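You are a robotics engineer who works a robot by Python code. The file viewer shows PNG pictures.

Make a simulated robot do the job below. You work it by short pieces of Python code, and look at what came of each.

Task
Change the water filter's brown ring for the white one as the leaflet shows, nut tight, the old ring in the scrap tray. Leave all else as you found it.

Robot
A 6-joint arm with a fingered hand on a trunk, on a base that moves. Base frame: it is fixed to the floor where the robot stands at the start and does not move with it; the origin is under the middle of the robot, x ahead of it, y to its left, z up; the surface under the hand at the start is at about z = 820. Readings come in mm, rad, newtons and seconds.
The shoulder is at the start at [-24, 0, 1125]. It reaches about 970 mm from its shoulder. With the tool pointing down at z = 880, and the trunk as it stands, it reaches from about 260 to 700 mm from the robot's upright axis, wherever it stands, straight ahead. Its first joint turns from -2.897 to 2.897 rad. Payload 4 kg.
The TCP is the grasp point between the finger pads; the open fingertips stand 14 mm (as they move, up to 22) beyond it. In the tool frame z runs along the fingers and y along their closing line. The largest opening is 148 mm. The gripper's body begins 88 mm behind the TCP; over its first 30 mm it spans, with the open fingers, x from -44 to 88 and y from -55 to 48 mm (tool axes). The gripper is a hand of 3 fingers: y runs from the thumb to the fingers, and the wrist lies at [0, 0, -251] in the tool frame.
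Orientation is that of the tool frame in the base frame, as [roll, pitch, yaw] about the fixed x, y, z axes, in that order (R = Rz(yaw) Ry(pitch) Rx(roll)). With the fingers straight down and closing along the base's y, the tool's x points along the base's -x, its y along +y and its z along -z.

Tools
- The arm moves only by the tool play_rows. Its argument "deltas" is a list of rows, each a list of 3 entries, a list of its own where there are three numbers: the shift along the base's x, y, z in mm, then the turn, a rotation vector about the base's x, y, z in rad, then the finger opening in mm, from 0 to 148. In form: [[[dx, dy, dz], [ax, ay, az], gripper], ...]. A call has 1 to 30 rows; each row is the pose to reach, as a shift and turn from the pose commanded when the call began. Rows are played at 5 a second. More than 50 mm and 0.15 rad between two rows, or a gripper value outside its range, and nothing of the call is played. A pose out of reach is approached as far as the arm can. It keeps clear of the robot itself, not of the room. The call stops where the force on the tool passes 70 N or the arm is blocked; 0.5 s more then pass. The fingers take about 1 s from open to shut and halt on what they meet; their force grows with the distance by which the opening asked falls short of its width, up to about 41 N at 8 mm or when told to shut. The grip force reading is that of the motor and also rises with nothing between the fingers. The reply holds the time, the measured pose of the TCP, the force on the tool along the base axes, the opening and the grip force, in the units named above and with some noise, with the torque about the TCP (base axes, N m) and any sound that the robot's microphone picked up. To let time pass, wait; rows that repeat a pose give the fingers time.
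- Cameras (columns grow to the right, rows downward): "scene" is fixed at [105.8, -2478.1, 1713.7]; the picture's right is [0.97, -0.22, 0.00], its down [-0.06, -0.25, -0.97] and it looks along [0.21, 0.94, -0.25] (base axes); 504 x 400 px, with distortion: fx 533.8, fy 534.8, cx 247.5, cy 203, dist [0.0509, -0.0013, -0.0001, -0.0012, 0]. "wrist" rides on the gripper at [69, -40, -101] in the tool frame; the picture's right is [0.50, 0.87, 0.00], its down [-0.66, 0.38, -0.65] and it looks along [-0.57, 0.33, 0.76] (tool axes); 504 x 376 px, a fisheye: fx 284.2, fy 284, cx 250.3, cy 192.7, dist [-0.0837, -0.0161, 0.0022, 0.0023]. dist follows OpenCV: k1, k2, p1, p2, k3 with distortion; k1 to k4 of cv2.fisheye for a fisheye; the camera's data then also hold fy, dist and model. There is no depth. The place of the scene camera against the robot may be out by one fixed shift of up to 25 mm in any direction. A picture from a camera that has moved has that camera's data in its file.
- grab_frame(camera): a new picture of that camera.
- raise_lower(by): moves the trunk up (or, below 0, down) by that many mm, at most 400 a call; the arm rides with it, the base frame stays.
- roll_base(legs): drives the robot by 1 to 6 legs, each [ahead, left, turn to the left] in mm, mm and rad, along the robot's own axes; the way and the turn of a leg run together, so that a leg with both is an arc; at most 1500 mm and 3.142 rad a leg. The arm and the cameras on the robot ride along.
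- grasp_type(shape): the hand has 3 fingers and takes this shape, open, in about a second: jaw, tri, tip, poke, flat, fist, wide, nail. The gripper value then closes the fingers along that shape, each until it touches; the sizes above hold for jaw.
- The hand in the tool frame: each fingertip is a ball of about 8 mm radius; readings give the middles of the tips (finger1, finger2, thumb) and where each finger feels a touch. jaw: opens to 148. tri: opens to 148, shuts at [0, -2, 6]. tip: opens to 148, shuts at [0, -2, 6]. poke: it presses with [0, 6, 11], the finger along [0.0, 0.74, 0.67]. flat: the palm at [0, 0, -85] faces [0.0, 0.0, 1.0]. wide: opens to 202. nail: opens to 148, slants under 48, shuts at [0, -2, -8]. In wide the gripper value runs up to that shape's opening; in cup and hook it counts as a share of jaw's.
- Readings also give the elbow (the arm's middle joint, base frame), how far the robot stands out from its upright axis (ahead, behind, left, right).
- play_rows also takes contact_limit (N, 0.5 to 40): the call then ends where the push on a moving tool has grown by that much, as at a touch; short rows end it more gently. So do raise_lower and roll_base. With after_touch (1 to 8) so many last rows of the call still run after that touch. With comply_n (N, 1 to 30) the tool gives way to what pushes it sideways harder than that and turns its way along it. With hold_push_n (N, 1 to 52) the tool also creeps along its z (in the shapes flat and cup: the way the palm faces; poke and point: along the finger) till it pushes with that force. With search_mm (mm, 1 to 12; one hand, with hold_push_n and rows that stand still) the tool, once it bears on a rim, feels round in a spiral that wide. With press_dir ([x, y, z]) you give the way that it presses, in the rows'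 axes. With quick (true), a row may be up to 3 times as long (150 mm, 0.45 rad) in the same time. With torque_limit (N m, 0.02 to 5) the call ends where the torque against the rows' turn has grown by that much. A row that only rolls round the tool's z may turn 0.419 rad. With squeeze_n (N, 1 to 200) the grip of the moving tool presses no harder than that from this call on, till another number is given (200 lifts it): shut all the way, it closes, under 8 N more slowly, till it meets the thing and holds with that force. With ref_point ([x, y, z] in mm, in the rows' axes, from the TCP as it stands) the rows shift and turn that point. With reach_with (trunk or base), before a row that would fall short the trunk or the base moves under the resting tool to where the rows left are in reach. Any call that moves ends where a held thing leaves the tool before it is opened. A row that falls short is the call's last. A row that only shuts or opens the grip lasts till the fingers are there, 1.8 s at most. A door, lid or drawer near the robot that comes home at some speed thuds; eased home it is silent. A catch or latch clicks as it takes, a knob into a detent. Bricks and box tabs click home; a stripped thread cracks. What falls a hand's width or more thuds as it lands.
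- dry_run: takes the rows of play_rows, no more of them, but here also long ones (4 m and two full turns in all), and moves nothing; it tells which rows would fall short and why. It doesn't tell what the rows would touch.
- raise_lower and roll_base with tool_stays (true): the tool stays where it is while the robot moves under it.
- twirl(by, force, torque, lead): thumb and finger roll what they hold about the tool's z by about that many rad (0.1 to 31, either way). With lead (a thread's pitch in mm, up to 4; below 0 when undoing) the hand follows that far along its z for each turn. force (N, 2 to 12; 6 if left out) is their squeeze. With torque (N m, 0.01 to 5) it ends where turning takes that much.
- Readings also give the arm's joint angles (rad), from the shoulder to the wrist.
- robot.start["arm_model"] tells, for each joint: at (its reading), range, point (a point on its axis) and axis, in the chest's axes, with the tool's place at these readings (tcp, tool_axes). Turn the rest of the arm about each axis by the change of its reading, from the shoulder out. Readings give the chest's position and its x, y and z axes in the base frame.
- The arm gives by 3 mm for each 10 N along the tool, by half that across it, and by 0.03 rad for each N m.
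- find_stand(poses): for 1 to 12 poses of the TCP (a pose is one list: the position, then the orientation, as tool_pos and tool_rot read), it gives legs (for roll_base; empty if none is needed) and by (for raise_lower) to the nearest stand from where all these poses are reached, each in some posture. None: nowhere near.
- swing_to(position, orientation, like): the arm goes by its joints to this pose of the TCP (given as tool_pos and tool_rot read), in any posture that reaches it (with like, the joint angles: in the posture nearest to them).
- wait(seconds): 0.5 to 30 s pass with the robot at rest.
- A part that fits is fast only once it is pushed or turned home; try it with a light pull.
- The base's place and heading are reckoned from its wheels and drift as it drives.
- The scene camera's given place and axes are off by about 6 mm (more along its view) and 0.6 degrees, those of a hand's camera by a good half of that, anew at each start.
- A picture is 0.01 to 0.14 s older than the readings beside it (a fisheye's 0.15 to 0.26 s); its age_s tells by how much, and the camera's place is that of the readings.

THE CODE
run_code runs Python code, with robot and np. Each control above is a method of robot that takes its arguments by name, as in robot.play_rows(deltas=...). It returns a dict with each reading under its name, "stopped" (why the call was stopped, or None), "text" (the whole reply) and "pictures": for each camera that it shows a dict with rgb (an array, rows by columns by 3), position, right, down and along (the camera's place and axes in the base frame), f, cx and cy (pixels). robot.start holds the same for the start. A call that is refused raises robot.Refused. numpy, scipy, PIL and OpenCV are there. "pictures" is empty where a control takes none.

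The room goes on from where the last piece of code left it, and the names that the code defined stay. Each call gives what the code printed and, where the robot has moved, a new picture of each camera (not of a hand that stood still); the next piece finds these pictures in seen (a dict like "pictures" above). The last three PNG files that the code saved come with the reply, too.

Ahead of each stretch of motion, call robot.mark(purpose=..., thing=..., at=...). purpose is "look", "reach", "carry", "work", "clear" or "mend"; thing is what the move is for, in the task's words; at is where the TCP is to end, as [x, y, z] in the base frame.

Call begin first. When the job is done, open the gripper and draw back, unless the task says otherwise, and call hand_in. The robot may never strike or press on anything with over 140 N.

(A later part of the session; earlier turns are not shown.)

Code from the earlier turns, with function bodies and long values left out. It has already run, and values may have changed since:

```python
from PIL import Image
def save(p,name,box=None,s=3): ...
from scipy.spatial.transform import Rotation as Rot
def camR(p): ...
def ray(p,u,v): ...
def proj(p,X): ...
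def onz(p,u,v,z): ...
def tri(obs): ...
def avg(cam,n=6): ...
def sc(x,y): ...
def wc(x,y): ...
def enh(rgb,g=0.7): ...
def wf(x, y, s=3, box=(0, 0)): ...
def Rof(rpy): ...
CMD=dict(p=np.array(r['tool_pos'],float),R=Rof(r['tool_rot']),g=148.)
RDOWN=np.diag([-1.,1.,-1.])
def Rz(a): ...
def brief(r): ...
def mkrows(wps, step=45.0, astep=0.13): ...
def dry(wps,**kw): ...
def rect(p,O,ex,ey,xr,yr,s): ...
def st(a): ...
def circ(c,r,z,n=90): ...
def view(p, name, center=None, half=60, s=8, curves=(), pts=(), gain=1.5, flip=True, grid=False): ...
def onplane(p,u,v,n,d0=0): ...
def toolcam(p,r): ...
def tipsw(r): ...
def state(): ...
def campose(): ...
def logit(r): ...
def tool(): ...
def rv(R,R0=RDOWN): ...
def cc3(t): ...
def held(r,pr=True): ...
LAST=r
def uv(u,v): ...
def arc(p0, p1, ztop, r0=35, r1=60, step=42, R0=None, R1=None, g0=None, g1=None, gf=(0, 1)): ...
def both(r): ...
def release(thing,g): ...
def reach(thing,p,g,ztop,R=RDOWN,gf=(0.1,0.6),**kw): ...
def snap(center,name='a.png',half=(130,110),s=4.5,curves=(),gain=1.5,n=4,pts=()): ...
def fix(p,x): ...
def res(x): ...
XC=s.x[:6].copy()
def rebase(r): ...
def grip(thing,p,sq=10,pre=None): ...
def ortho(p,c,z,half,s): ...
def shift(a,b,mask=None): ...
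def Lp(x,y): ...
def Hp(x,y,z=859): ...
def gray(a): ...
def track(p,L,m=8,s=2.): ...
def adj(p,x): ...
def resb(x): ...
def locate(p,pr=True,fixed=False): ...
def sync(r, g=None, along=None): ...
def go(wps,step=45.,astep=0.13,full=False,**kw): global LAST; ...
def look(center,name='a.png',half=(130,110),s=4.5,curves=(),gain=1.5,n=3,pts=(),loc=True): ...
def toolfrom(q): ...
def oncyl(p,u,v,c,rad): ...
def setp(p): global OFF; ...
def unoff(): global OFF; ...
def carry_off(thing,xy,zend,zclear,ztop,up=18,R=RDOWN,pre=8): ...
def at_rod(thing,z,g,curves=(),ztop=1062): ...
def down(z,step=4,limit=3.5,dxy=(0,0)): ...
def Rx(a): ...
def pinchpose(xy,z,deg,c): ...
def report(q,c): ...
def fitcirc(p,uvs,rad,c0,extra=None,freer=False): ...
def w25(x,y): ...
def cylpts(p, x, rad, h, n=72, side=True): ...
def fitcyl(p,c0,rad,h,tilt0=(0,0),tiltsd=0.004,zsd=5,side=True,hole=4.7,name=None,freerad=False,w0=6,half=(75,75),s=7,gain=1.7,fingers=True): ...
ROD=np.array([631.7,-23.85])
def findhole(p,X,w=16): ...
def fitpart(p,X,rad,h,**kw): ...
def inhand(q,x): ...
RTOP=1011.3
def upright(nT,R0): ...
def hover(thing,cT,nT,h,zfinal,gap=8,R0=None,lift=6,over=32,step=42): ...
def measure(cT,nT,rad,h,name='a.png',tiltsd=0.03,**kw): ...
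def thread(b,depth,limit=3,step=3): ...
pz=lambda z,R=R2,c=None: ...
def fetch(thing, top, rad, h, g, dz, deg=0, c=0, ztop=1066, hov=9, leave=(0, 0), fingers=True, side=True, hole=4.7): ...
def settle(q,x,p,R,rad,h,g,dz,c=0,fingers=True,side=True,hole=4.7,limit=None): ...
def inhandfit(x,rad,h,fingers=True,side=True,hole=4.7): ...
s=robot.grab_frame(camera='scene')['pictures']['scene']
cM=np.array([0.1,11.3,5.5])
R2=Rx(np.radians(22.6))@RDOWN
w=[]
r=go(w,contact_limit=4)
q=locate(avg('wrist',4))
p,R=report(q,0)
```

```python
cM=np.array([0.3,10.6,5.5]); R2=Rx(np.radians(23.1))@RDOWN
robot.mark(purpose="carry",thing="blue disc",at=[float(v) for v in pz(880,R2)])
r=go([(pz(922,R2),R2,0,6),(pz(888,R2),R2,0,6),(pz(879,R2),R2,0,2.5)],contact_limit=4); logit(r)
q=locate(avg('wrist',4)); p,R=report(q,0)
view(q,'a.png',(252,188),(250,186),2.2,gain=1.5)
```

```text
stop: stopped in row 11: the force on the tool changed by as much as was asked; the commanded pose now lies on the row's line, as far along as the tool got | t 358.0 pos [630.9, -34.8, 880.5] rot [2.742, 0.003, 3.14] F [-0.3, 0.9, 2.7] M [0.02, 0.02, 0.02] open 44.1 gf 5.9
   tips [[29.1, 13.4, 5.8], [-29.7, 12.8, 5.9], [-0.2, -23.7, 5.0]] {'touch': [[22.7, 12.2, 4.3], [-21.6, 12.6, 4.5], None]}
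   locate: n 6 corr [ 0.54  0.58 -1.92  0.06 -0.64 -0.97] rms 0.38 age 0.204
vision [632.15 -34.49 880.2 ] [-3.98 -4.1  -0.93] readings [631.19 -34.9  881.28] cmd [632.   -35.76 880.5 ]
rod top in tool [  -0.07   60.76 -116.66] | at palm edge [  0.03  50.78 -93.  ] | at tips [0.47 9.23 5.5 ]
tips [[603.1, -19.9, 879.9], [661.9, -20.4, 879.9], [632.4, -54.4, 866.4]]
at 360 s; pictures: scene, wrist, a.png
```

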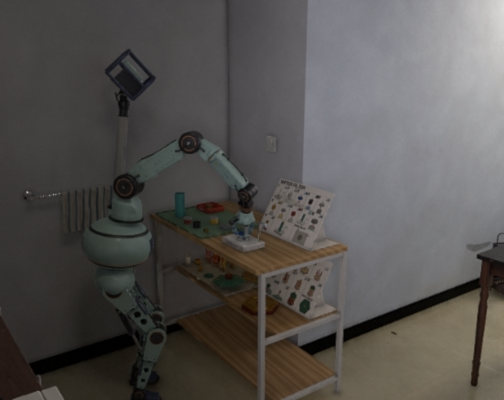

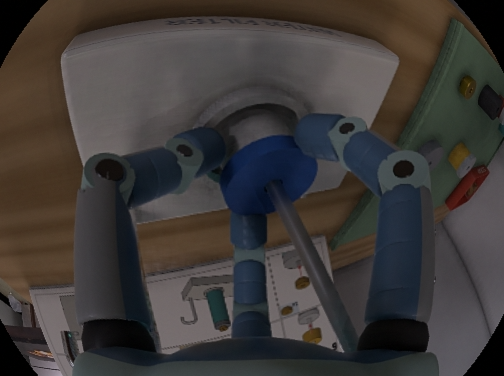

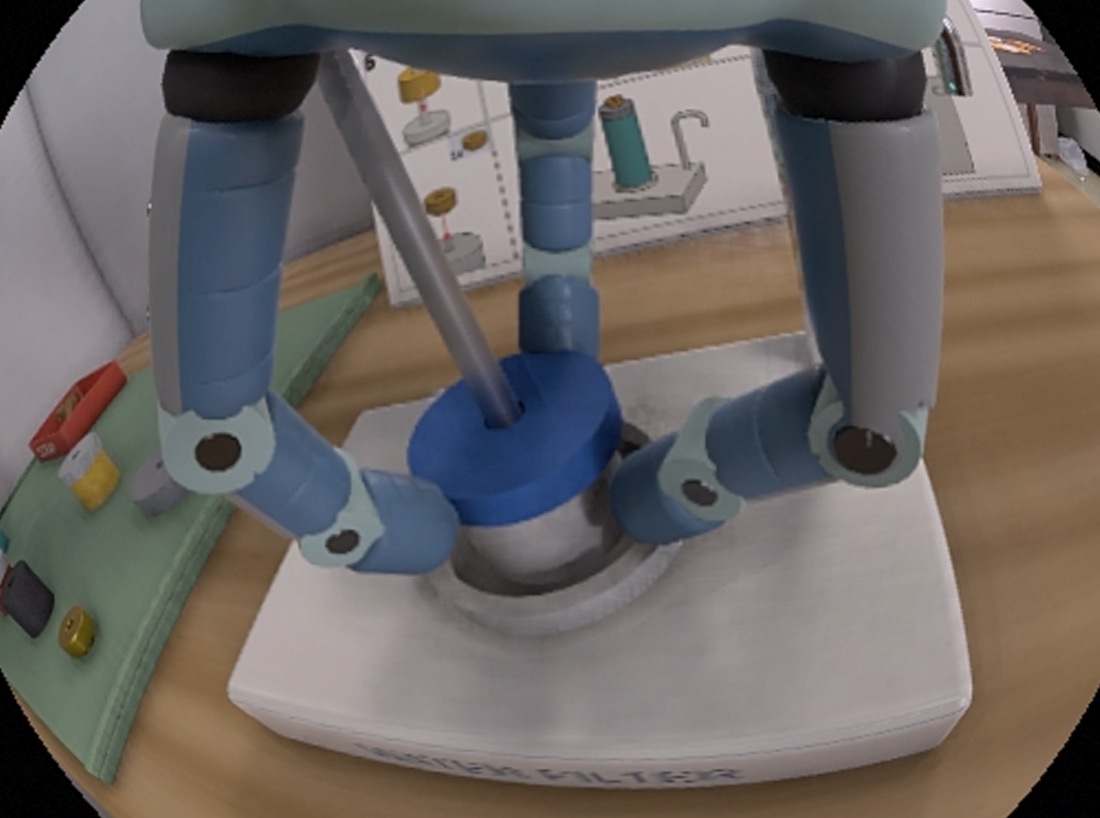

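```python
robot.mark(purpose="clear",thing="blue disc",at=[float(v) for v in CMD['p']+[0,0,5]])
p0=CMD['p'].copy()
r=go([(p0+[0,0,1],None,53),(p0+[0,-0.5,5],None,63)]); logit(r)
q=locate(avg('wrist',3)); p,R=report(q,0)
view(q,'b.png',(252,188),(250,186),2.2,gain=1.5)
if not r['stopped'] and not any(t is not None for t in (r.get('touch') or [])):
    q,x,p,R=fetch("black ring",np.array([443.5,281.5,860.5]),21.2,31.5,64,3.5,leave=(0,-1.5))
```

```text
stop: None | t 360.6 pos [632.4, -36.6, 885.2] rot [2.744, 0.003, 3.14] F [0.4, 0.2, 0.5] M [-0.01, 0.01, 0.03] open 63.0 gf 0.1
   tips [[34.1, 19.9, 5.5], [-33.4, 20.6, 5.9], [0.2, -38.3, 6.2]] {}
   locate: n 7 corr [ 0.34  0.52 -0.78  0.   -0.59 -0.01] rms 0.33 age 0.19
vision [632.57 -35.38 883.93] [-4.76 -4.71 -1.83] readings [632.29 -36.25 884.94] cmd [632.   -36.26 885.5 ]
rod top in tool [   0.29   60.04 -112.92] | at palm edge [  0.4   51.66 -93.  ] | at tips [ 0.9 10.2  5.5]
tips [[598.5, -14.8, 886.4], [666.0, -14.2, 886.6], [632.4, -68.3, 863.4]]
stop: None | t 364.7 pos [444.6, 281.5, 870.2] rot [3.141, -0.001, 3.141] F [-0.9, -0.5, -0.1] M [0.0, -0.03, 0.01] open 63.3 gf 0.1
   tips [[34.1, 19.9, 5.5], [-35.6, 19.6, 5.6], [0.2, -38.3, 6.2]] {}
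   fit top [444.35 281.66 860.76] tilt deg [0.19 0.14] r 21.20 h 32.4 hole 4.80 n 128 inl 125 med 0.08
   tool [445.23 281.46 870.2 ] cmd [443.5 281.5 871.5] top in tool [0.86 0.19 9.43]
at 365 s; pictures: scene, wrist, b.png, a.png
```

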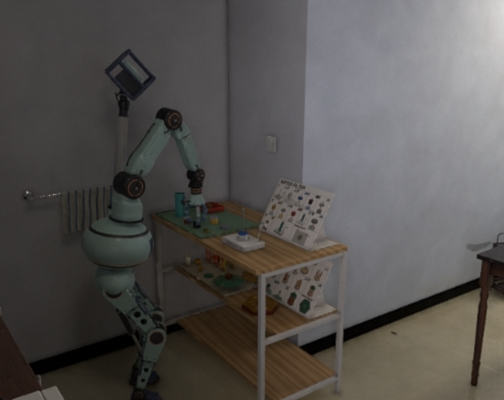

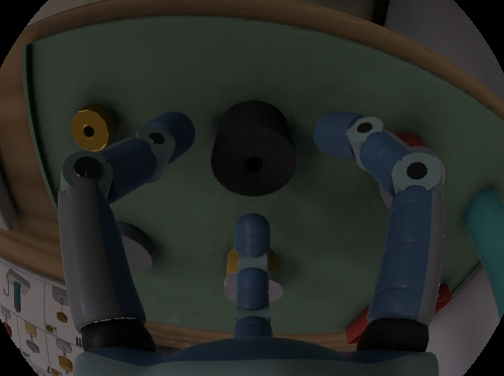

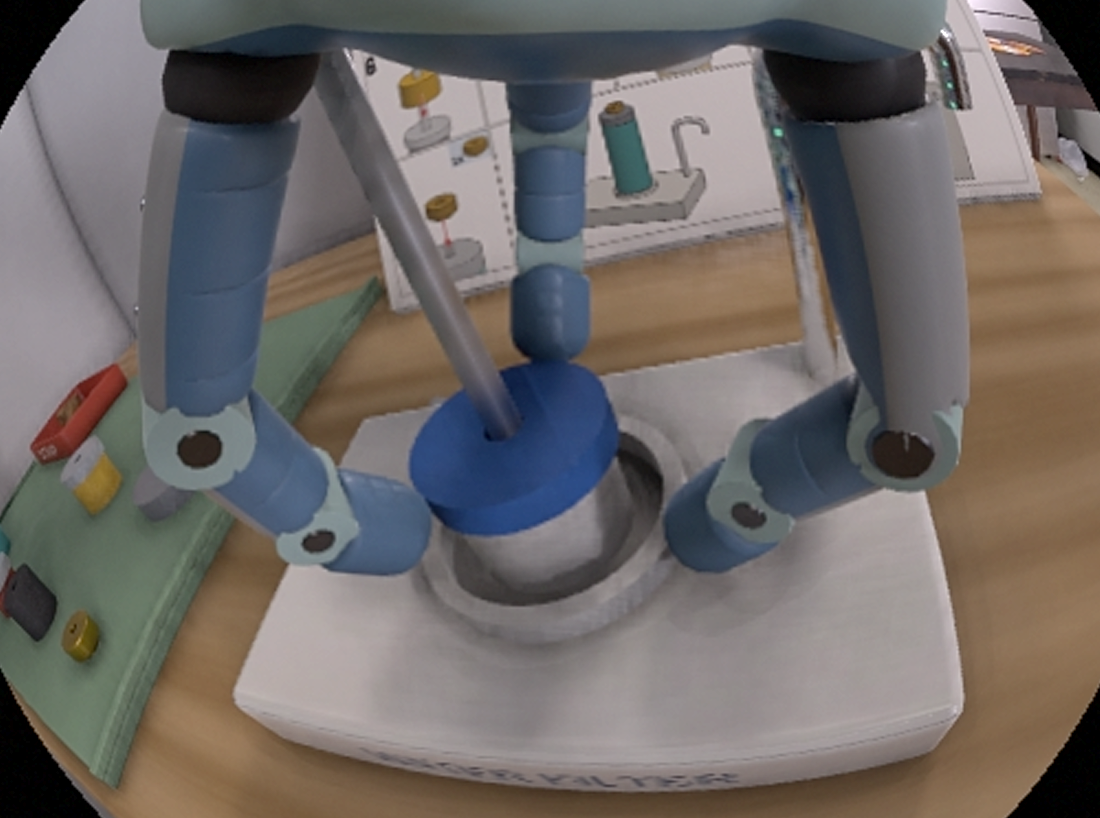

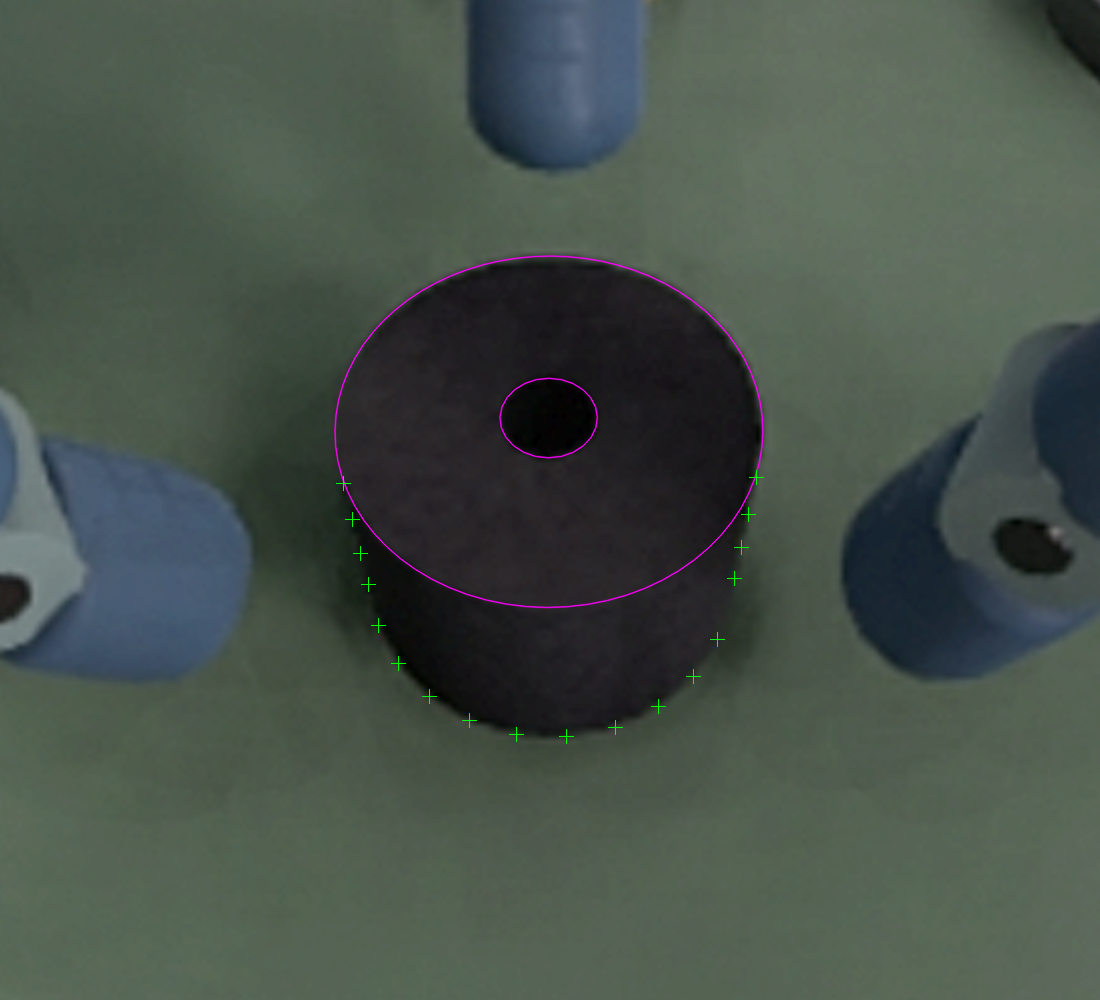

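```python
def settle2(q,x,p,R,rad,h,g,dz,c=-1,mix=0.5,**kw):
    # aim between the vision-relative step and the absolute pose (the arm creeps to its aim in slow moves)
    want=np.array([0,c,5.5-dz]); tgt=x[:3]-RDOWN@want; d=tgt-p; p0=CMD['p'].copy()
    pe=(1-mix)*(p0+d)+mix*(tgt-(p-np.array(LAST['tool_pos']))*0.7); d=pe-p0
    r=go([(p0+d*[1,1,0.55],RDOWN,g),(p0+d*[1,1,0.93],RDOWN,g),(pe,RDOWN,g)]); logit(r)
    q=fix(avg('wrist',4),XC); x=fitpart(q,x[:3],rad,h,name='a.png',zsd=4,half=(110,100),s=5,**kw)
    p,R=toolfrom(q); e=x[:3]-(p+R@want); print('   top in tool',R.T@(x[:3]-p),'left to move',e,'cmd',CMD['p']); return q,x,p,R,e
q,x,p,R,e=settle2(q,x,p,R,21.2,32,56,3.7)
if abs(e[2])<1.0 and np.hypot(*e[:2])<2:
    r=go([(None,None,0)],squeeze_n=10); logit(r)
    cT,nT=inhandfit(x,21.2,32)
```

```text
stop: None | t 365.8 pos [442.8, 283.4, 861.9] rot [3.141, 0.001, 3.141] F [-0.4, 0.5, 0.2] M [-0.02, 0.01, 0.04] open 52.9 gf 0.1
   tips [[29.3, 17.2, 7.0], [-30.3, 17.2, 6.2], [-0.2, -35.4, 6.3]] {}
   fit top [443.64 281.51 862.43] tilt deg [0.1 0.1] r 21.20 h 32.5 hole 4.83 n 124 inl 121 med 0.08
   top in tool [-0.04 -0.79  0.75] left to move [0.04 0.21 1.05] cmd [443.27 282.69 863.22]
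at 366 s; pictures: scene, wrist, a.png
```

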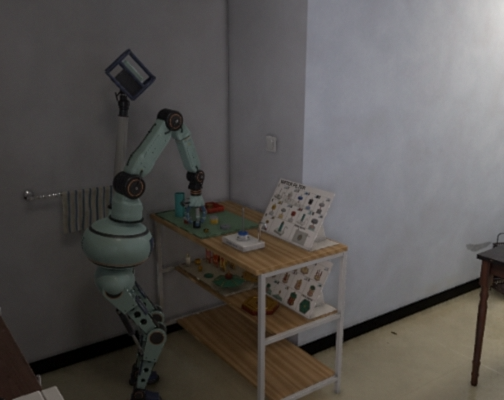

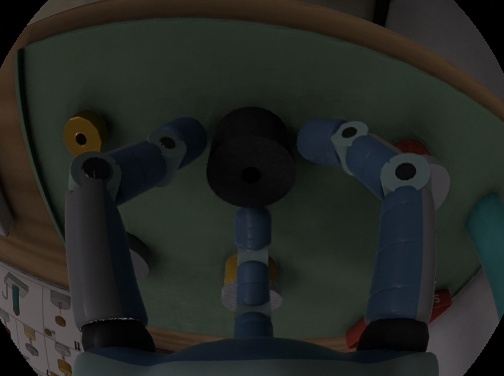

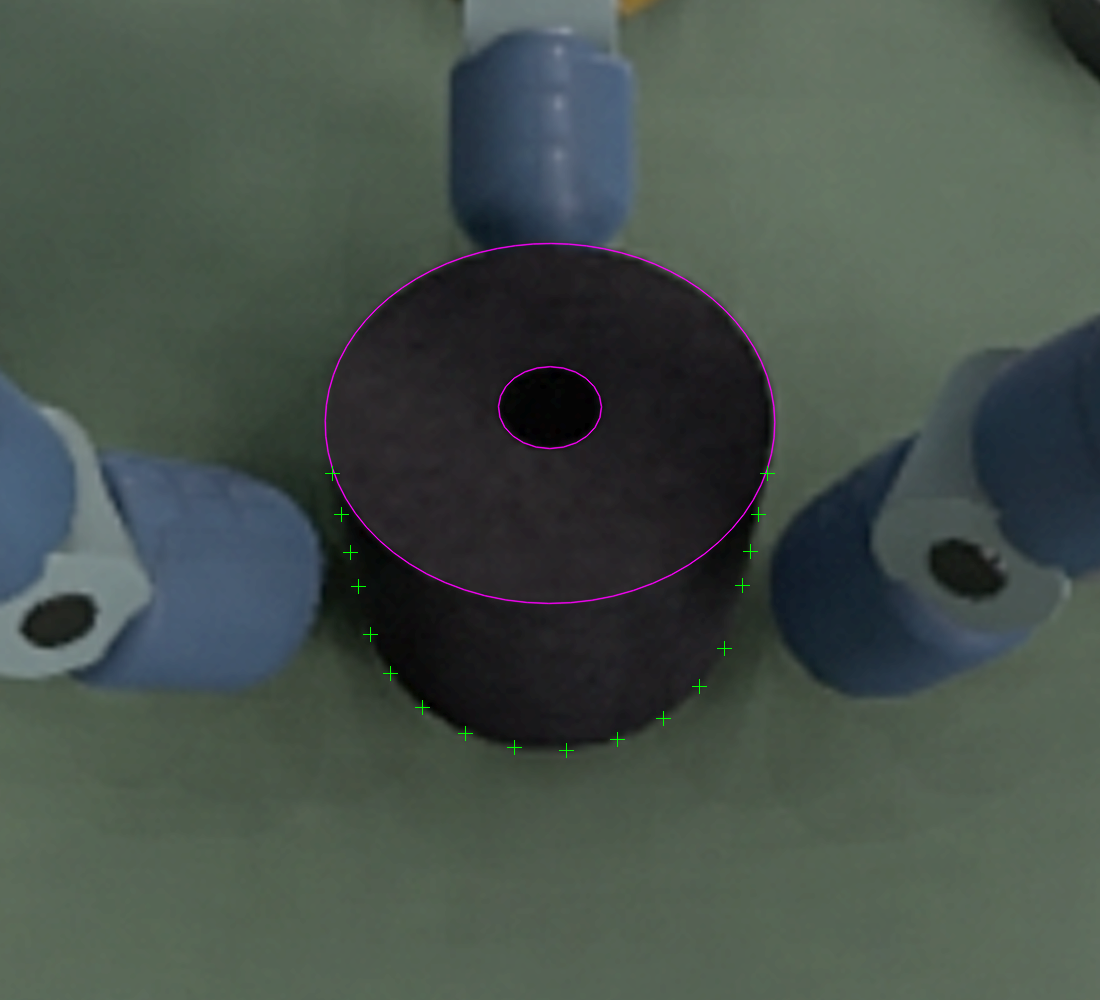

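```python
r=go([(CMD['p']+[0,0,0.5],None,0)],squeeze_n=10); logit(r)
cT,nT=inhandfit(x,21.2,32)
ok=all(t is not None for t in r.get('touch',[None]))
if ok and abs(nT[2])>0.995:
    hover("black ring",cT,nT,32,925,gap=7)
    q,x,b,p,R=measure(cT,nT,21.2,32,name='b.png')
```

```text
stop: None | t 367.0 pos [443.3, 282.9, 863.6] rot [3.141, 0.001, 3.141] F [0.5, -0.2, 0.3] M [0.01, 0.01, 0.01] open 36.4 gf 10.0
   tips [[21.5, 13.0, 5.7], [-21.1, 12.6, 6.5], [-0.5, -26.0, 5.6]] {'touch': [[18.2, 8.5, 6.5], [-17.6, 10.3, 6.6], [-0.1, -20.3, 5.5]]}
   fit top [443.02 281.36 861.06] tilt deg [0.36 0.32] r 21.20 h 32.2 hole 4.80 n 92 inl 92 med 0.06
   in hand [-0.04  0.09  1.66] lean -0.4 -0.3
   touches below top [5.0, 4.9, 3.7]
stop: None | t 370.9 pos [633.0, -23.4, 1052.4] rot [-3.136, 0.003, -3.139] F [0.3, 0.0, 0.6] M [0.01, 0.0, 0.03] open 37.4 gf 10.0
   tips [[20.4, 12.5, 5.5], [-21.8, 12.2, 5.2], [-0.3, -25.8, 6.4]] {'touch': [[17.6, 9.3, 5.2], [-17.9, 9.3, 6.4], [-0.6, -21.5, 5.9]]}
   locate: n 16 corr [-0.9  -0.11  0.2  -1.79 -0.58  0.19] rms 0.06 age 0.2
   fit top [ 633.49  -24.43 1051.33] tilt deg [0.49 0.06] r 21.20 h 32.6 hole 4.81 n 96 inl 95 med 0.06
   tool [ 632.77  -24.46 1052.35] reading [633.0, -23.4, 1052.4] cmd [ 631.66  -23.92 1051.96] 
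   bottom centre [ 633.45  -24.16 1019.34] off rod [ 1.75 -0.31] gap 8.0 in hand [-0.71  0.04  1.01] moved [-0.68 -0.05 -0.64]
at 371 s; pictures: scene, wrist, a.png, b.png
```

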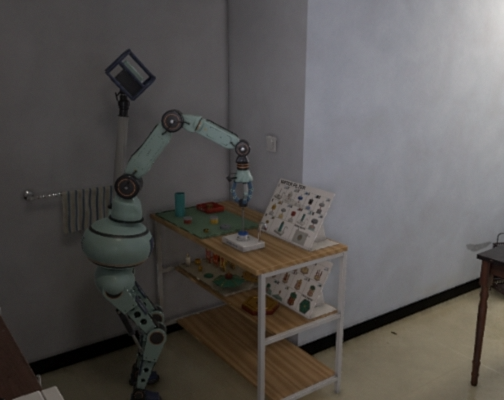

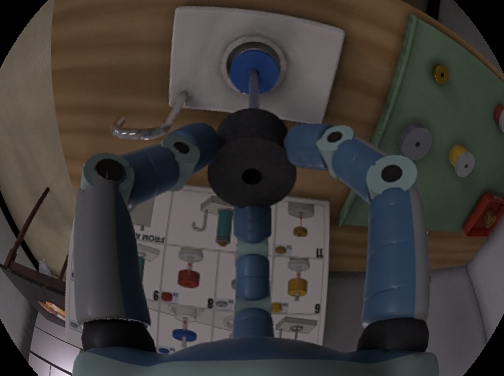

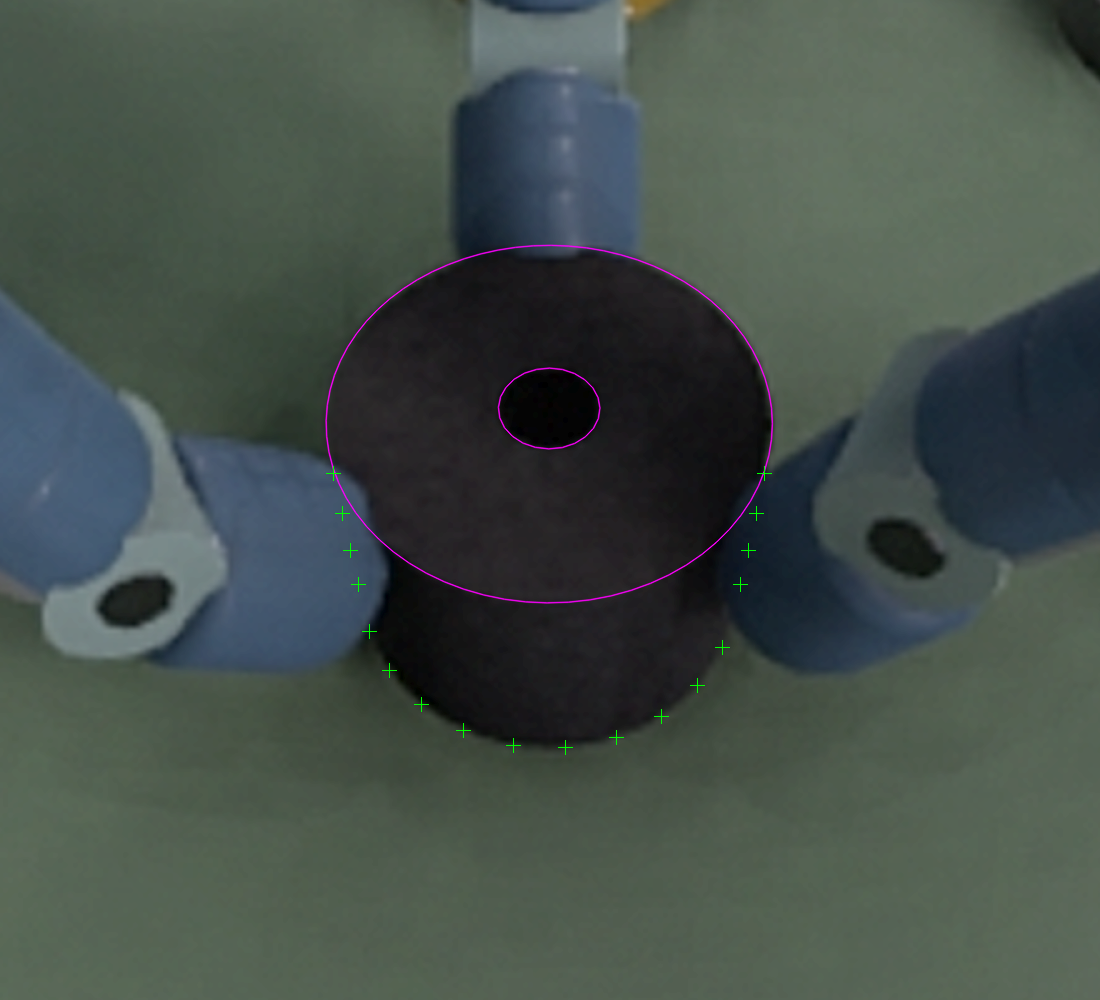

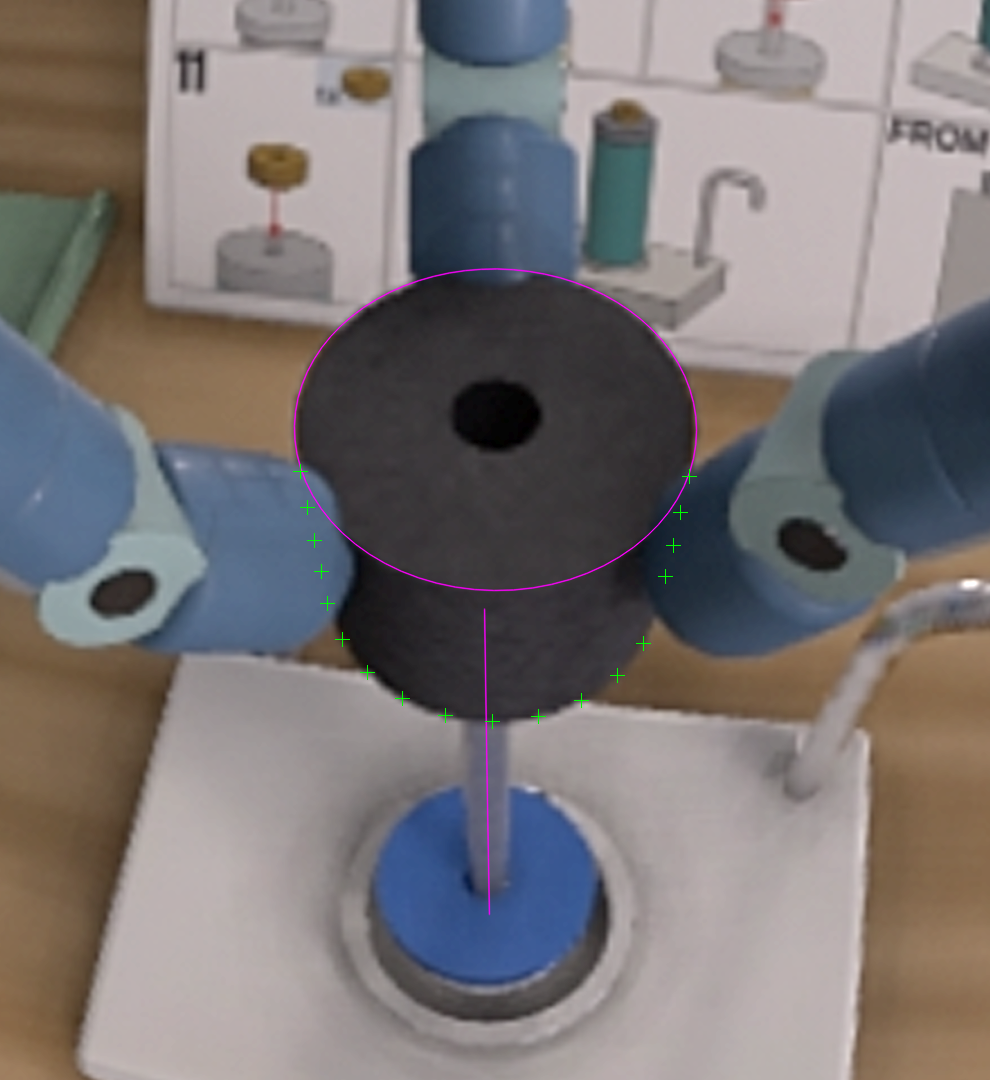

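```python
def thread2(b,p,zend,mix=0.5,limit=3.5,slow=0,depth=6):
    # correction: between the measured offset and what is left once the arm has crept to its aim
    d=(ROD-b[:2])+mix*((0.5*p+0.5*np.array(LAST['tool_pos']))-CMD['p'])[:2]; p0=CMD['p'].copy(); gap=b[2]-RTOP
    xy=p0[:2]+d; print('   correction',d)
    w=[([*xy,p0[2]-min(2.5,gap*0.4)],None,None,5),([*xy,p0[2]-gap-depth],None,None,3)]
    if zend is not None:
        w+=[([*xy,zend+slow],None,None,9)]
        if slow: w+=[([*xy,zend],None,None,2.5)]
    r=go(w,contact_limit=limit); logit(r); return r
r=thread2(b,p,927.2)
q=locate(avg('wrist',4)); p,R=report(q,0)
x=fitcyl(q,p+R@cT,21.2,32,tiltsd=0.03,zsd=2,w0=3,hole=None,name='a.png',half=(110,110),s=4.5)
```

```text
correction [-1.14  0.31]
stop: stopped in row 7: the force on the tool changed by as much as was asked; the commanded pose now lies on the row's line, as far along as the tool got | t 373.1 pos [630.2, -23.0, 1031.2] rot [-3.136, 0.003, -3.139] F [0.7, -0.7, -0.5] M [-0.03, -0.04, -0.05] open 37.8 gf 9.9
   tips [[22.4, 12.9, 4.7], [-21.7, 11.5, 5.3], [-0.3, -25.8, 6.4]] {'touch': [[16.9, 8.5, 5.2], [-17.4, 9.1, 5.9], [0.5, -21.9, 5.9]]}
   locate: n 19 corr [ 0.69 -0.09 -1.28 -2.85  0.9  -0.09] rms 0.17 age 0.192
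vision [ 631.    -22.96 1030.54] [-0.35  0.16  1.28] readings [ 630.3   -22.78 1031.6 ] cmd [ 630.52  -23.62 1031.2 ]
rod top in tool [-0.61 -0.75 19.25] | at palm edge [ -1.12  -1.53 -93.  ] | at tips [-0.67 -0.85  5.5 ]
tips [[608.6, -10.1, 1025.7], [652.7, -11.5, 1025.3], [631.4, -48.8, 1024.3]]
   fit top [ 631.49  -23.03 1029.66] tilt deg [ 0.2  -0.47] r 21.20 h 32.6 hole 4.70 n 71 inl 70 med 0.07
at 373 s; pictures: scene, wrist, a.png
```

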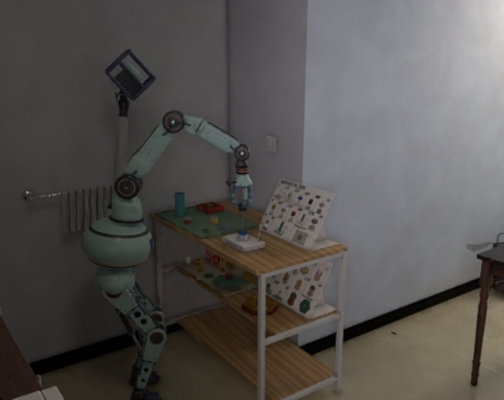

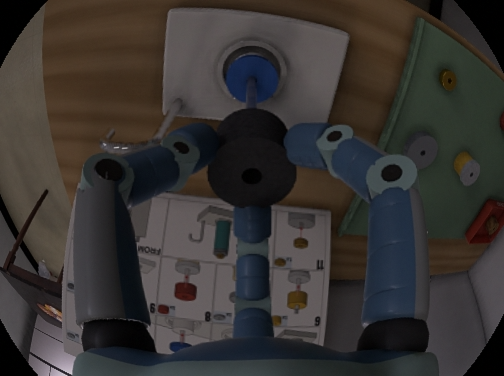

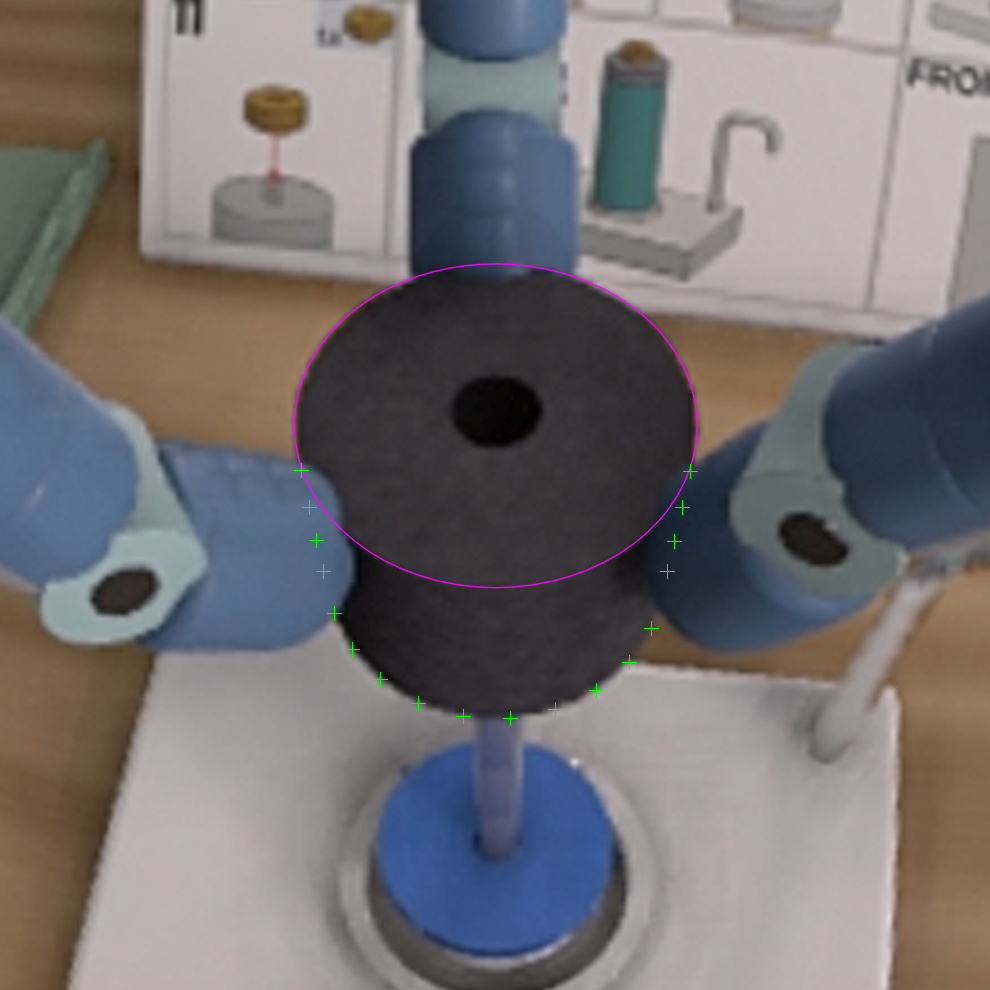

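```python
p0=CMD['p'].copy(); xy=p0[:2]+[0.4,-0.7]
r=go([([*xy,p0[2]-4],None,None,4),([*xy,932],None,None,9),([*xy,927.2],None,None,2.5)],contact_limit=5); logit(r)
q=locate(avg('wrist',4)); p,R=report(q,0)
x=fitcyl(q,p+R@cT,21.2,32,tiltsd=0.03,zsd=2,w0=3,hole=None,name='a.png',half=(110,110),s=4.5)
```

```text
stop: None | t 378.0 pos [633.7, -24.3, 928.5] rot [-3.136, 0.003, -3.139] F [-0.4, 0.2, -0.2] M [0.0, 0.01, -0.05] open 37.6 gf 9.8
   tips [[21.2, 12.1, 6.3], [-22.9, 11.8, 6.5], [-0.3, -25.8, 6.4]] {'touch': [[17.9, 8.4, 6.2], [-17.3, 8.7, 7.2], [-0.8, -21.8, 5.9]]}
   locate: n 11 corr [-0.04  0.01  0.29 -0.35 -0.95 -1.93] rms 0.09 age 0.205
vision [632.25 -24.4  927.95] [1.   0.51 1.46] readings [632.91 -24.27 928.06] cmd [630.92 -24.32 927.2 ]
rod top in tool [  0.2    0.09 -83.35] | at palm edge [  0.16   0.04 -93.  ] | at tips [0.58 0.59 5.5 ]
tips [[611.1, -12.4, 921.5], [655.2, -12.6, 921.5], [632.6, -50.2, 921.7]]
   fit top [632.43 -24.38 927.13] tilt deg [0.14 0.24] r 21.20 h 32.2 hole 4.70 n 64 inl 64 med 0.05
at 378 s; pictures: scene, wrist, a.png
```

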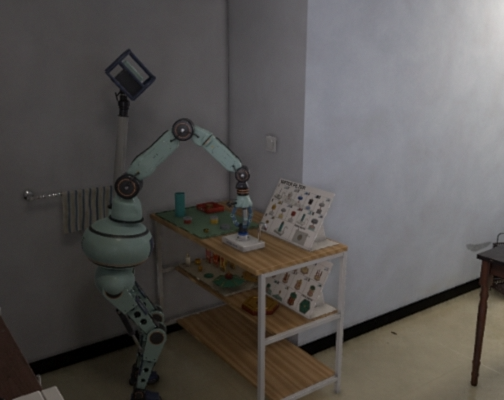

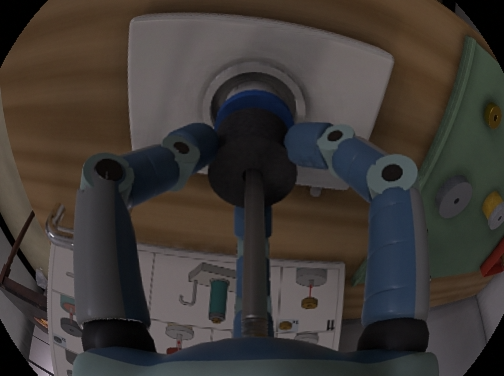

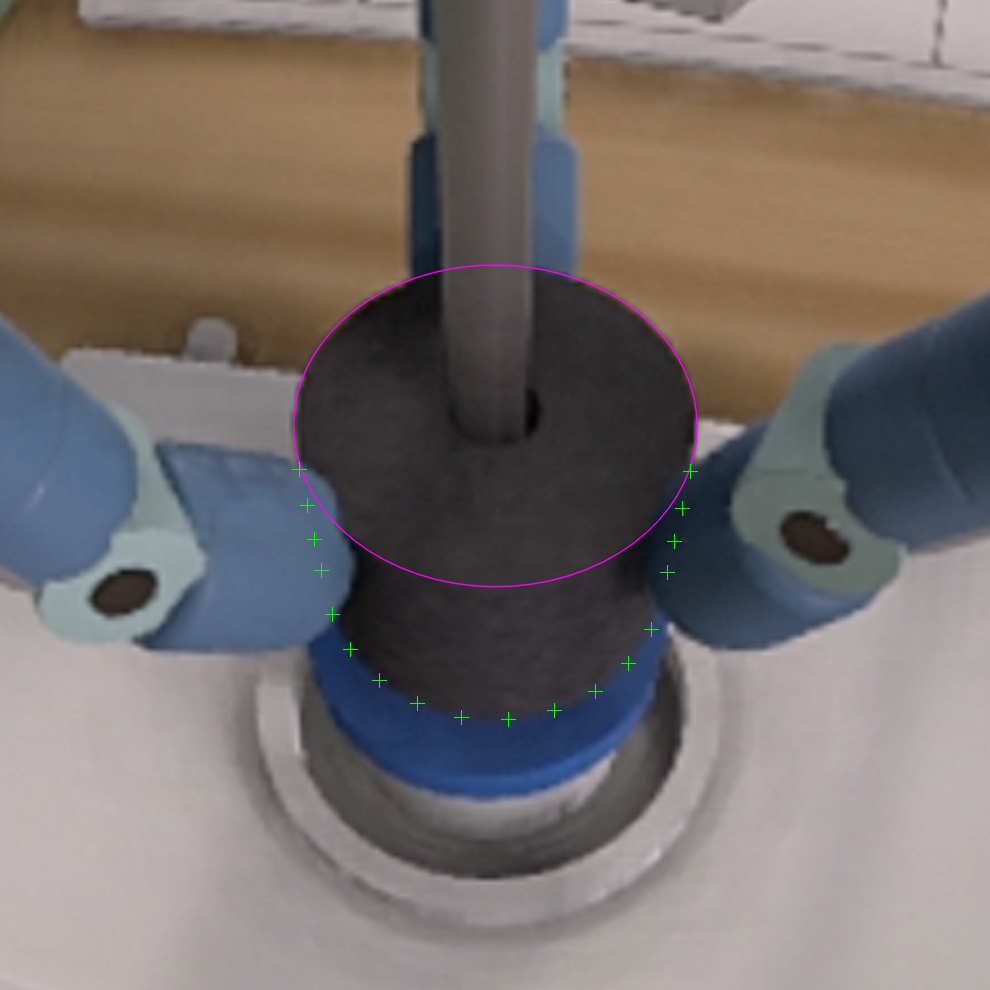

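```python
r=release("black ring",58); logit(r)
q=locate(avg('wrist',4)); p,R=report(q,0)
x=fitcyl(q,np.array([*ROD,917.]),21.2,32,tiltsd=0.01,zsd=4,w0=6,hole=None,name='b.png',half=(110,110),s=4.5)
if abs(x[2]-917)<2.5 and not any(t is not None for t in (r.get('touch') or [])):
    q,x,p,R=fetch("grey disc (step 5)",np.array([546.9,343.4,863.]),24.2,9.3,68,4.0)
```

```text
stop: None | t 379.1 pos [632.2, -24.6, 928.0] rot [-3.136, 0.003, -3.139] F [0.0, 0.2, 0.4] M [-0.01, 0.01, -0.02] open 58.4 gf 0.0
   tips [[32.0, 18.6, 5.9], [-32.7, 18.3, 6.2], [-0.2, -36.2, 6.2]] {'mean force': [-0.58, 0.58, 0.15]}
   locate: n 13 corr [-0.85  0.06 -0.31 -0.95 -0.8   0.12] rms 0.2 age 0.204
vision [632.36 -24.21 926.49] [-0.25 -0.61  1.13] readings [632.67 -24.39 927.4 ] cmd [630.92 -24.32 927.2 ]
rod top in tool [  0.21  -0.22 -84.81] | at palm edge [  0.16  -0.28 -93.  ] | at tips [0.69 0.4  5.5 ]
tips [[600.4, -5.7, 920.3], [665.1, -5.9, 920.3], [632.6, -60.5, 920.5]]
   fit top [631.79 -24.51 916.52] tilt deg [-0.19  0.14] r 21.20 h 32.1 hole 4.70 n 92 inl 83 med 0.09
stop: None | t 383.1 pos [547.3, 343.3, 872.8] rot [-3.138, 0.0, -3.14] F [0.2, -0.1, -0.6] M [-0.01, -0.01, 0.02] open 67.4 gf 0.1
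   tips [[35.8, 20.3, 6.2], [-35.7, 21.4, 6.2], [-0.3, -41.6, 6.5]] {}
   fit top [548.84 343.54 861.78] tilt deg [0.03 0.15] r 24.20 h 9.1 hole 4.77 n 131 inl 125 med 0.08
   tool [548.86 342.77 870.81] cmd [546.9 343.4 873.5] top in tool [0.01 0.79 9.02]
at 383 s; pictures: scene, wrist, b.png, a.png
```

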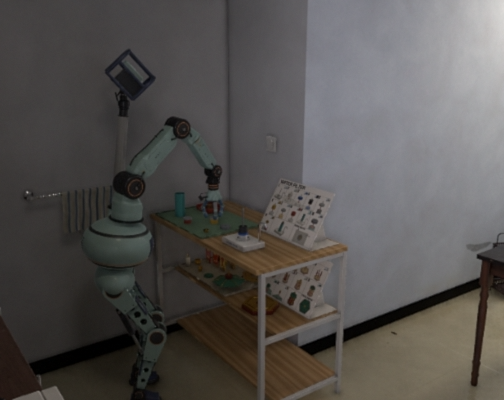

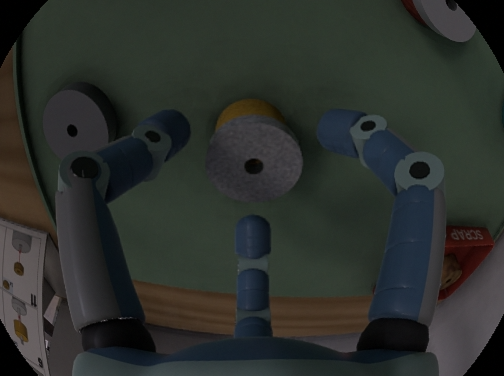

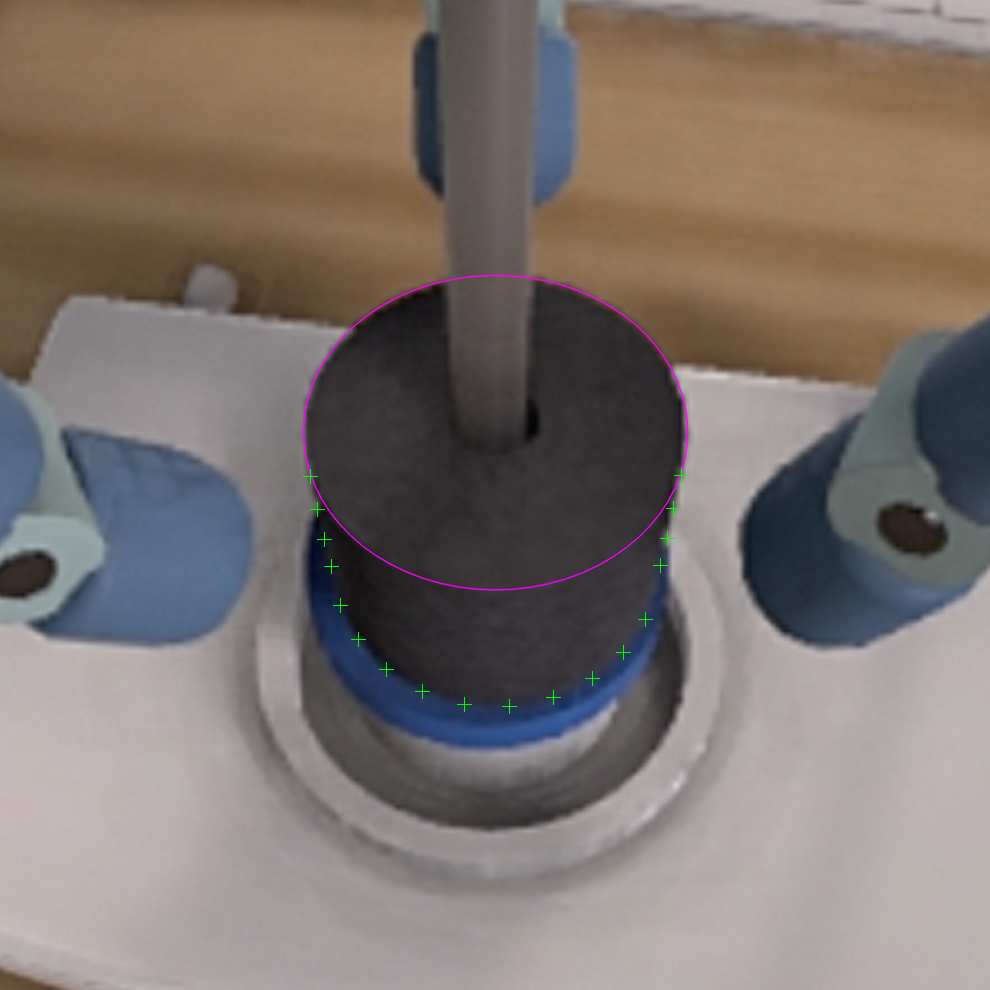

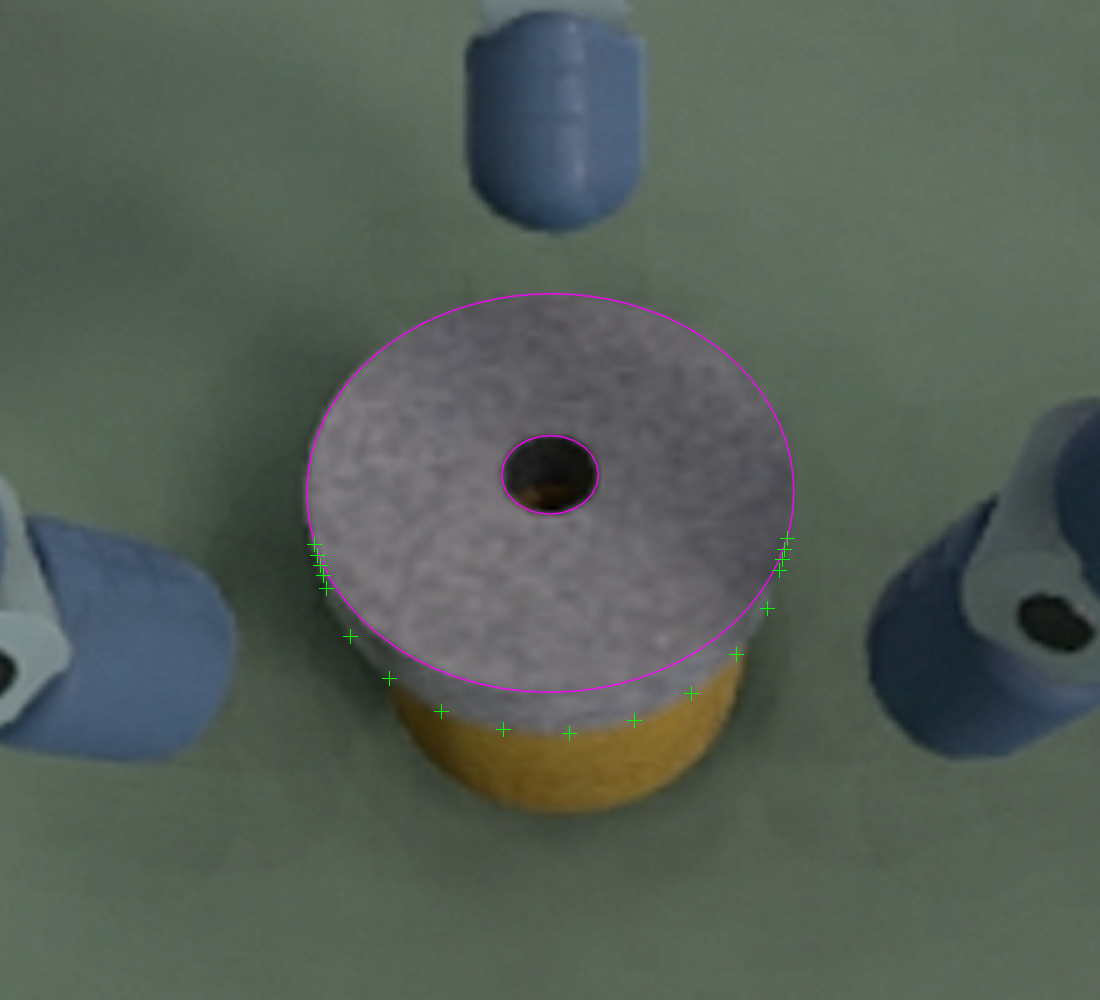

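```python
q,x,p,R,e=settle2(q,x,p,R,24.2,9.1,61,4.0,c=0,mix=0.3)
def closeon(e,x,rad,h,sq=9,**kw):
    r=go([(CMD['p']+np.clip(e,-2,2)*0.6,None,0)],squeeze_n=sq); logit(r)
    cT,nT=inhandfit(x,rad,h,**kw); return cT,nT,all(t is not None for t in r.get('touch',[None]))
if abs(e[2])<1.6 and np.hypot(*e[:2])<2.2:
    cT,nT,ok=closeon(e,x,24.2,9.1)
    if ok and abs(nT[2])>0.995 and -1.5<cT[2]<3.2:
        hover("grey disc (step 5)",cT,nT,9.1,925.6,gap=7)
        q,x,b,p,R=measure(cT,nT,24.2,9.1,name='b.png')
```

```text
stop: None | t 384.2 pos [546.6, 344.4, 866.2] rot [-3.138, 0.0, -3.14] F [-0.3, 0.0, 1.1] M [0.0, -0.02, -0.01] open 59.7 gf 0.0
   tips [[33.3, 19.0, 5.9], [-32.3, 19.3, 6.2], [-0.6, -38.9, 6.3]] {}
   fit top [548.14 343.19 865.4 ] tilt deg [0.28 0.14] r 24.20 h 9.1 hole 4.77 n 138 inl 128 med 0.10
   top in tool [-0.97 -0.86  0.84] left to move [ 0.97 -0.85  0.67] cmd [547.14 344.08 865.59]
stop: None | t 385.4 pos [547.9, 342.3, 866.8] rot [-3.138, 0.0, -3.14] F [0.2, 0.3, 0.3] M [0.03, 0.02, 0.02] open 41.4 gf 9.1
   tips [[25.8, 14.6, 6.7], [-26.1, 15.1, 5.9], [0.5, -26.7, 6.2]] {'touch': [[20.6, 13.0, 6.3], [-19.5, 13.1, 6.4], [-0.7, -22.0, 5.5]]}
   fit top [548.1  345.11 864.52] tilt deg [0.38 0.06] r 24.20 h 9.1 hole 4.76 n 84 inl 82 med 0.09
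   in hand [0.24 1.29 1.44] lean -0.6 -0.0
   touches below top [5.0, 5.1, 3.8]
stop: None | t 389.2 pos [632.4, -25.0, 1028.1] rot [-3.134, 0.003, -3.139] F [0.5, 0.8, 0.4] M [0.01, -0.01, 0.0] open 41.7 gf 8.9
   tips [[25.0, 15.1, 6.5], [-26.1, 15.1, 5.9], [0.7, -26.4, 5.7]] {'touch': [[20.9, 12.5, 6.2], [-20.2, 13.3, 6.1], [-0.9, -20.9, 5.5]]}
   locate: n 19 corr [-1.84 -1.48  1.59 -1.29 -0.96 -0.34] rms 0.09 age 0.188
   fit top [ 633.25  -23.46 1027.07] tilt deg [-0.5  -0.02] r 24.20 h 9.1 hole 4.76 n 89 inl 82 med 0.11
   tool [ 633.36  -25.43 1027.79] reading [632.4, -25.0, 1028.1] cmd [ 631.94  -25.12 1028.86] 
   bottom centre [ 633.25  -23.54 1017.97] off rod [1.55 0.31] gap 6.7 in hand [0.11 1.98 0.71] moved [-0.13  0.69 -0.73]
at 389 s; pictures: scene, wrist, a.png, b.png
```

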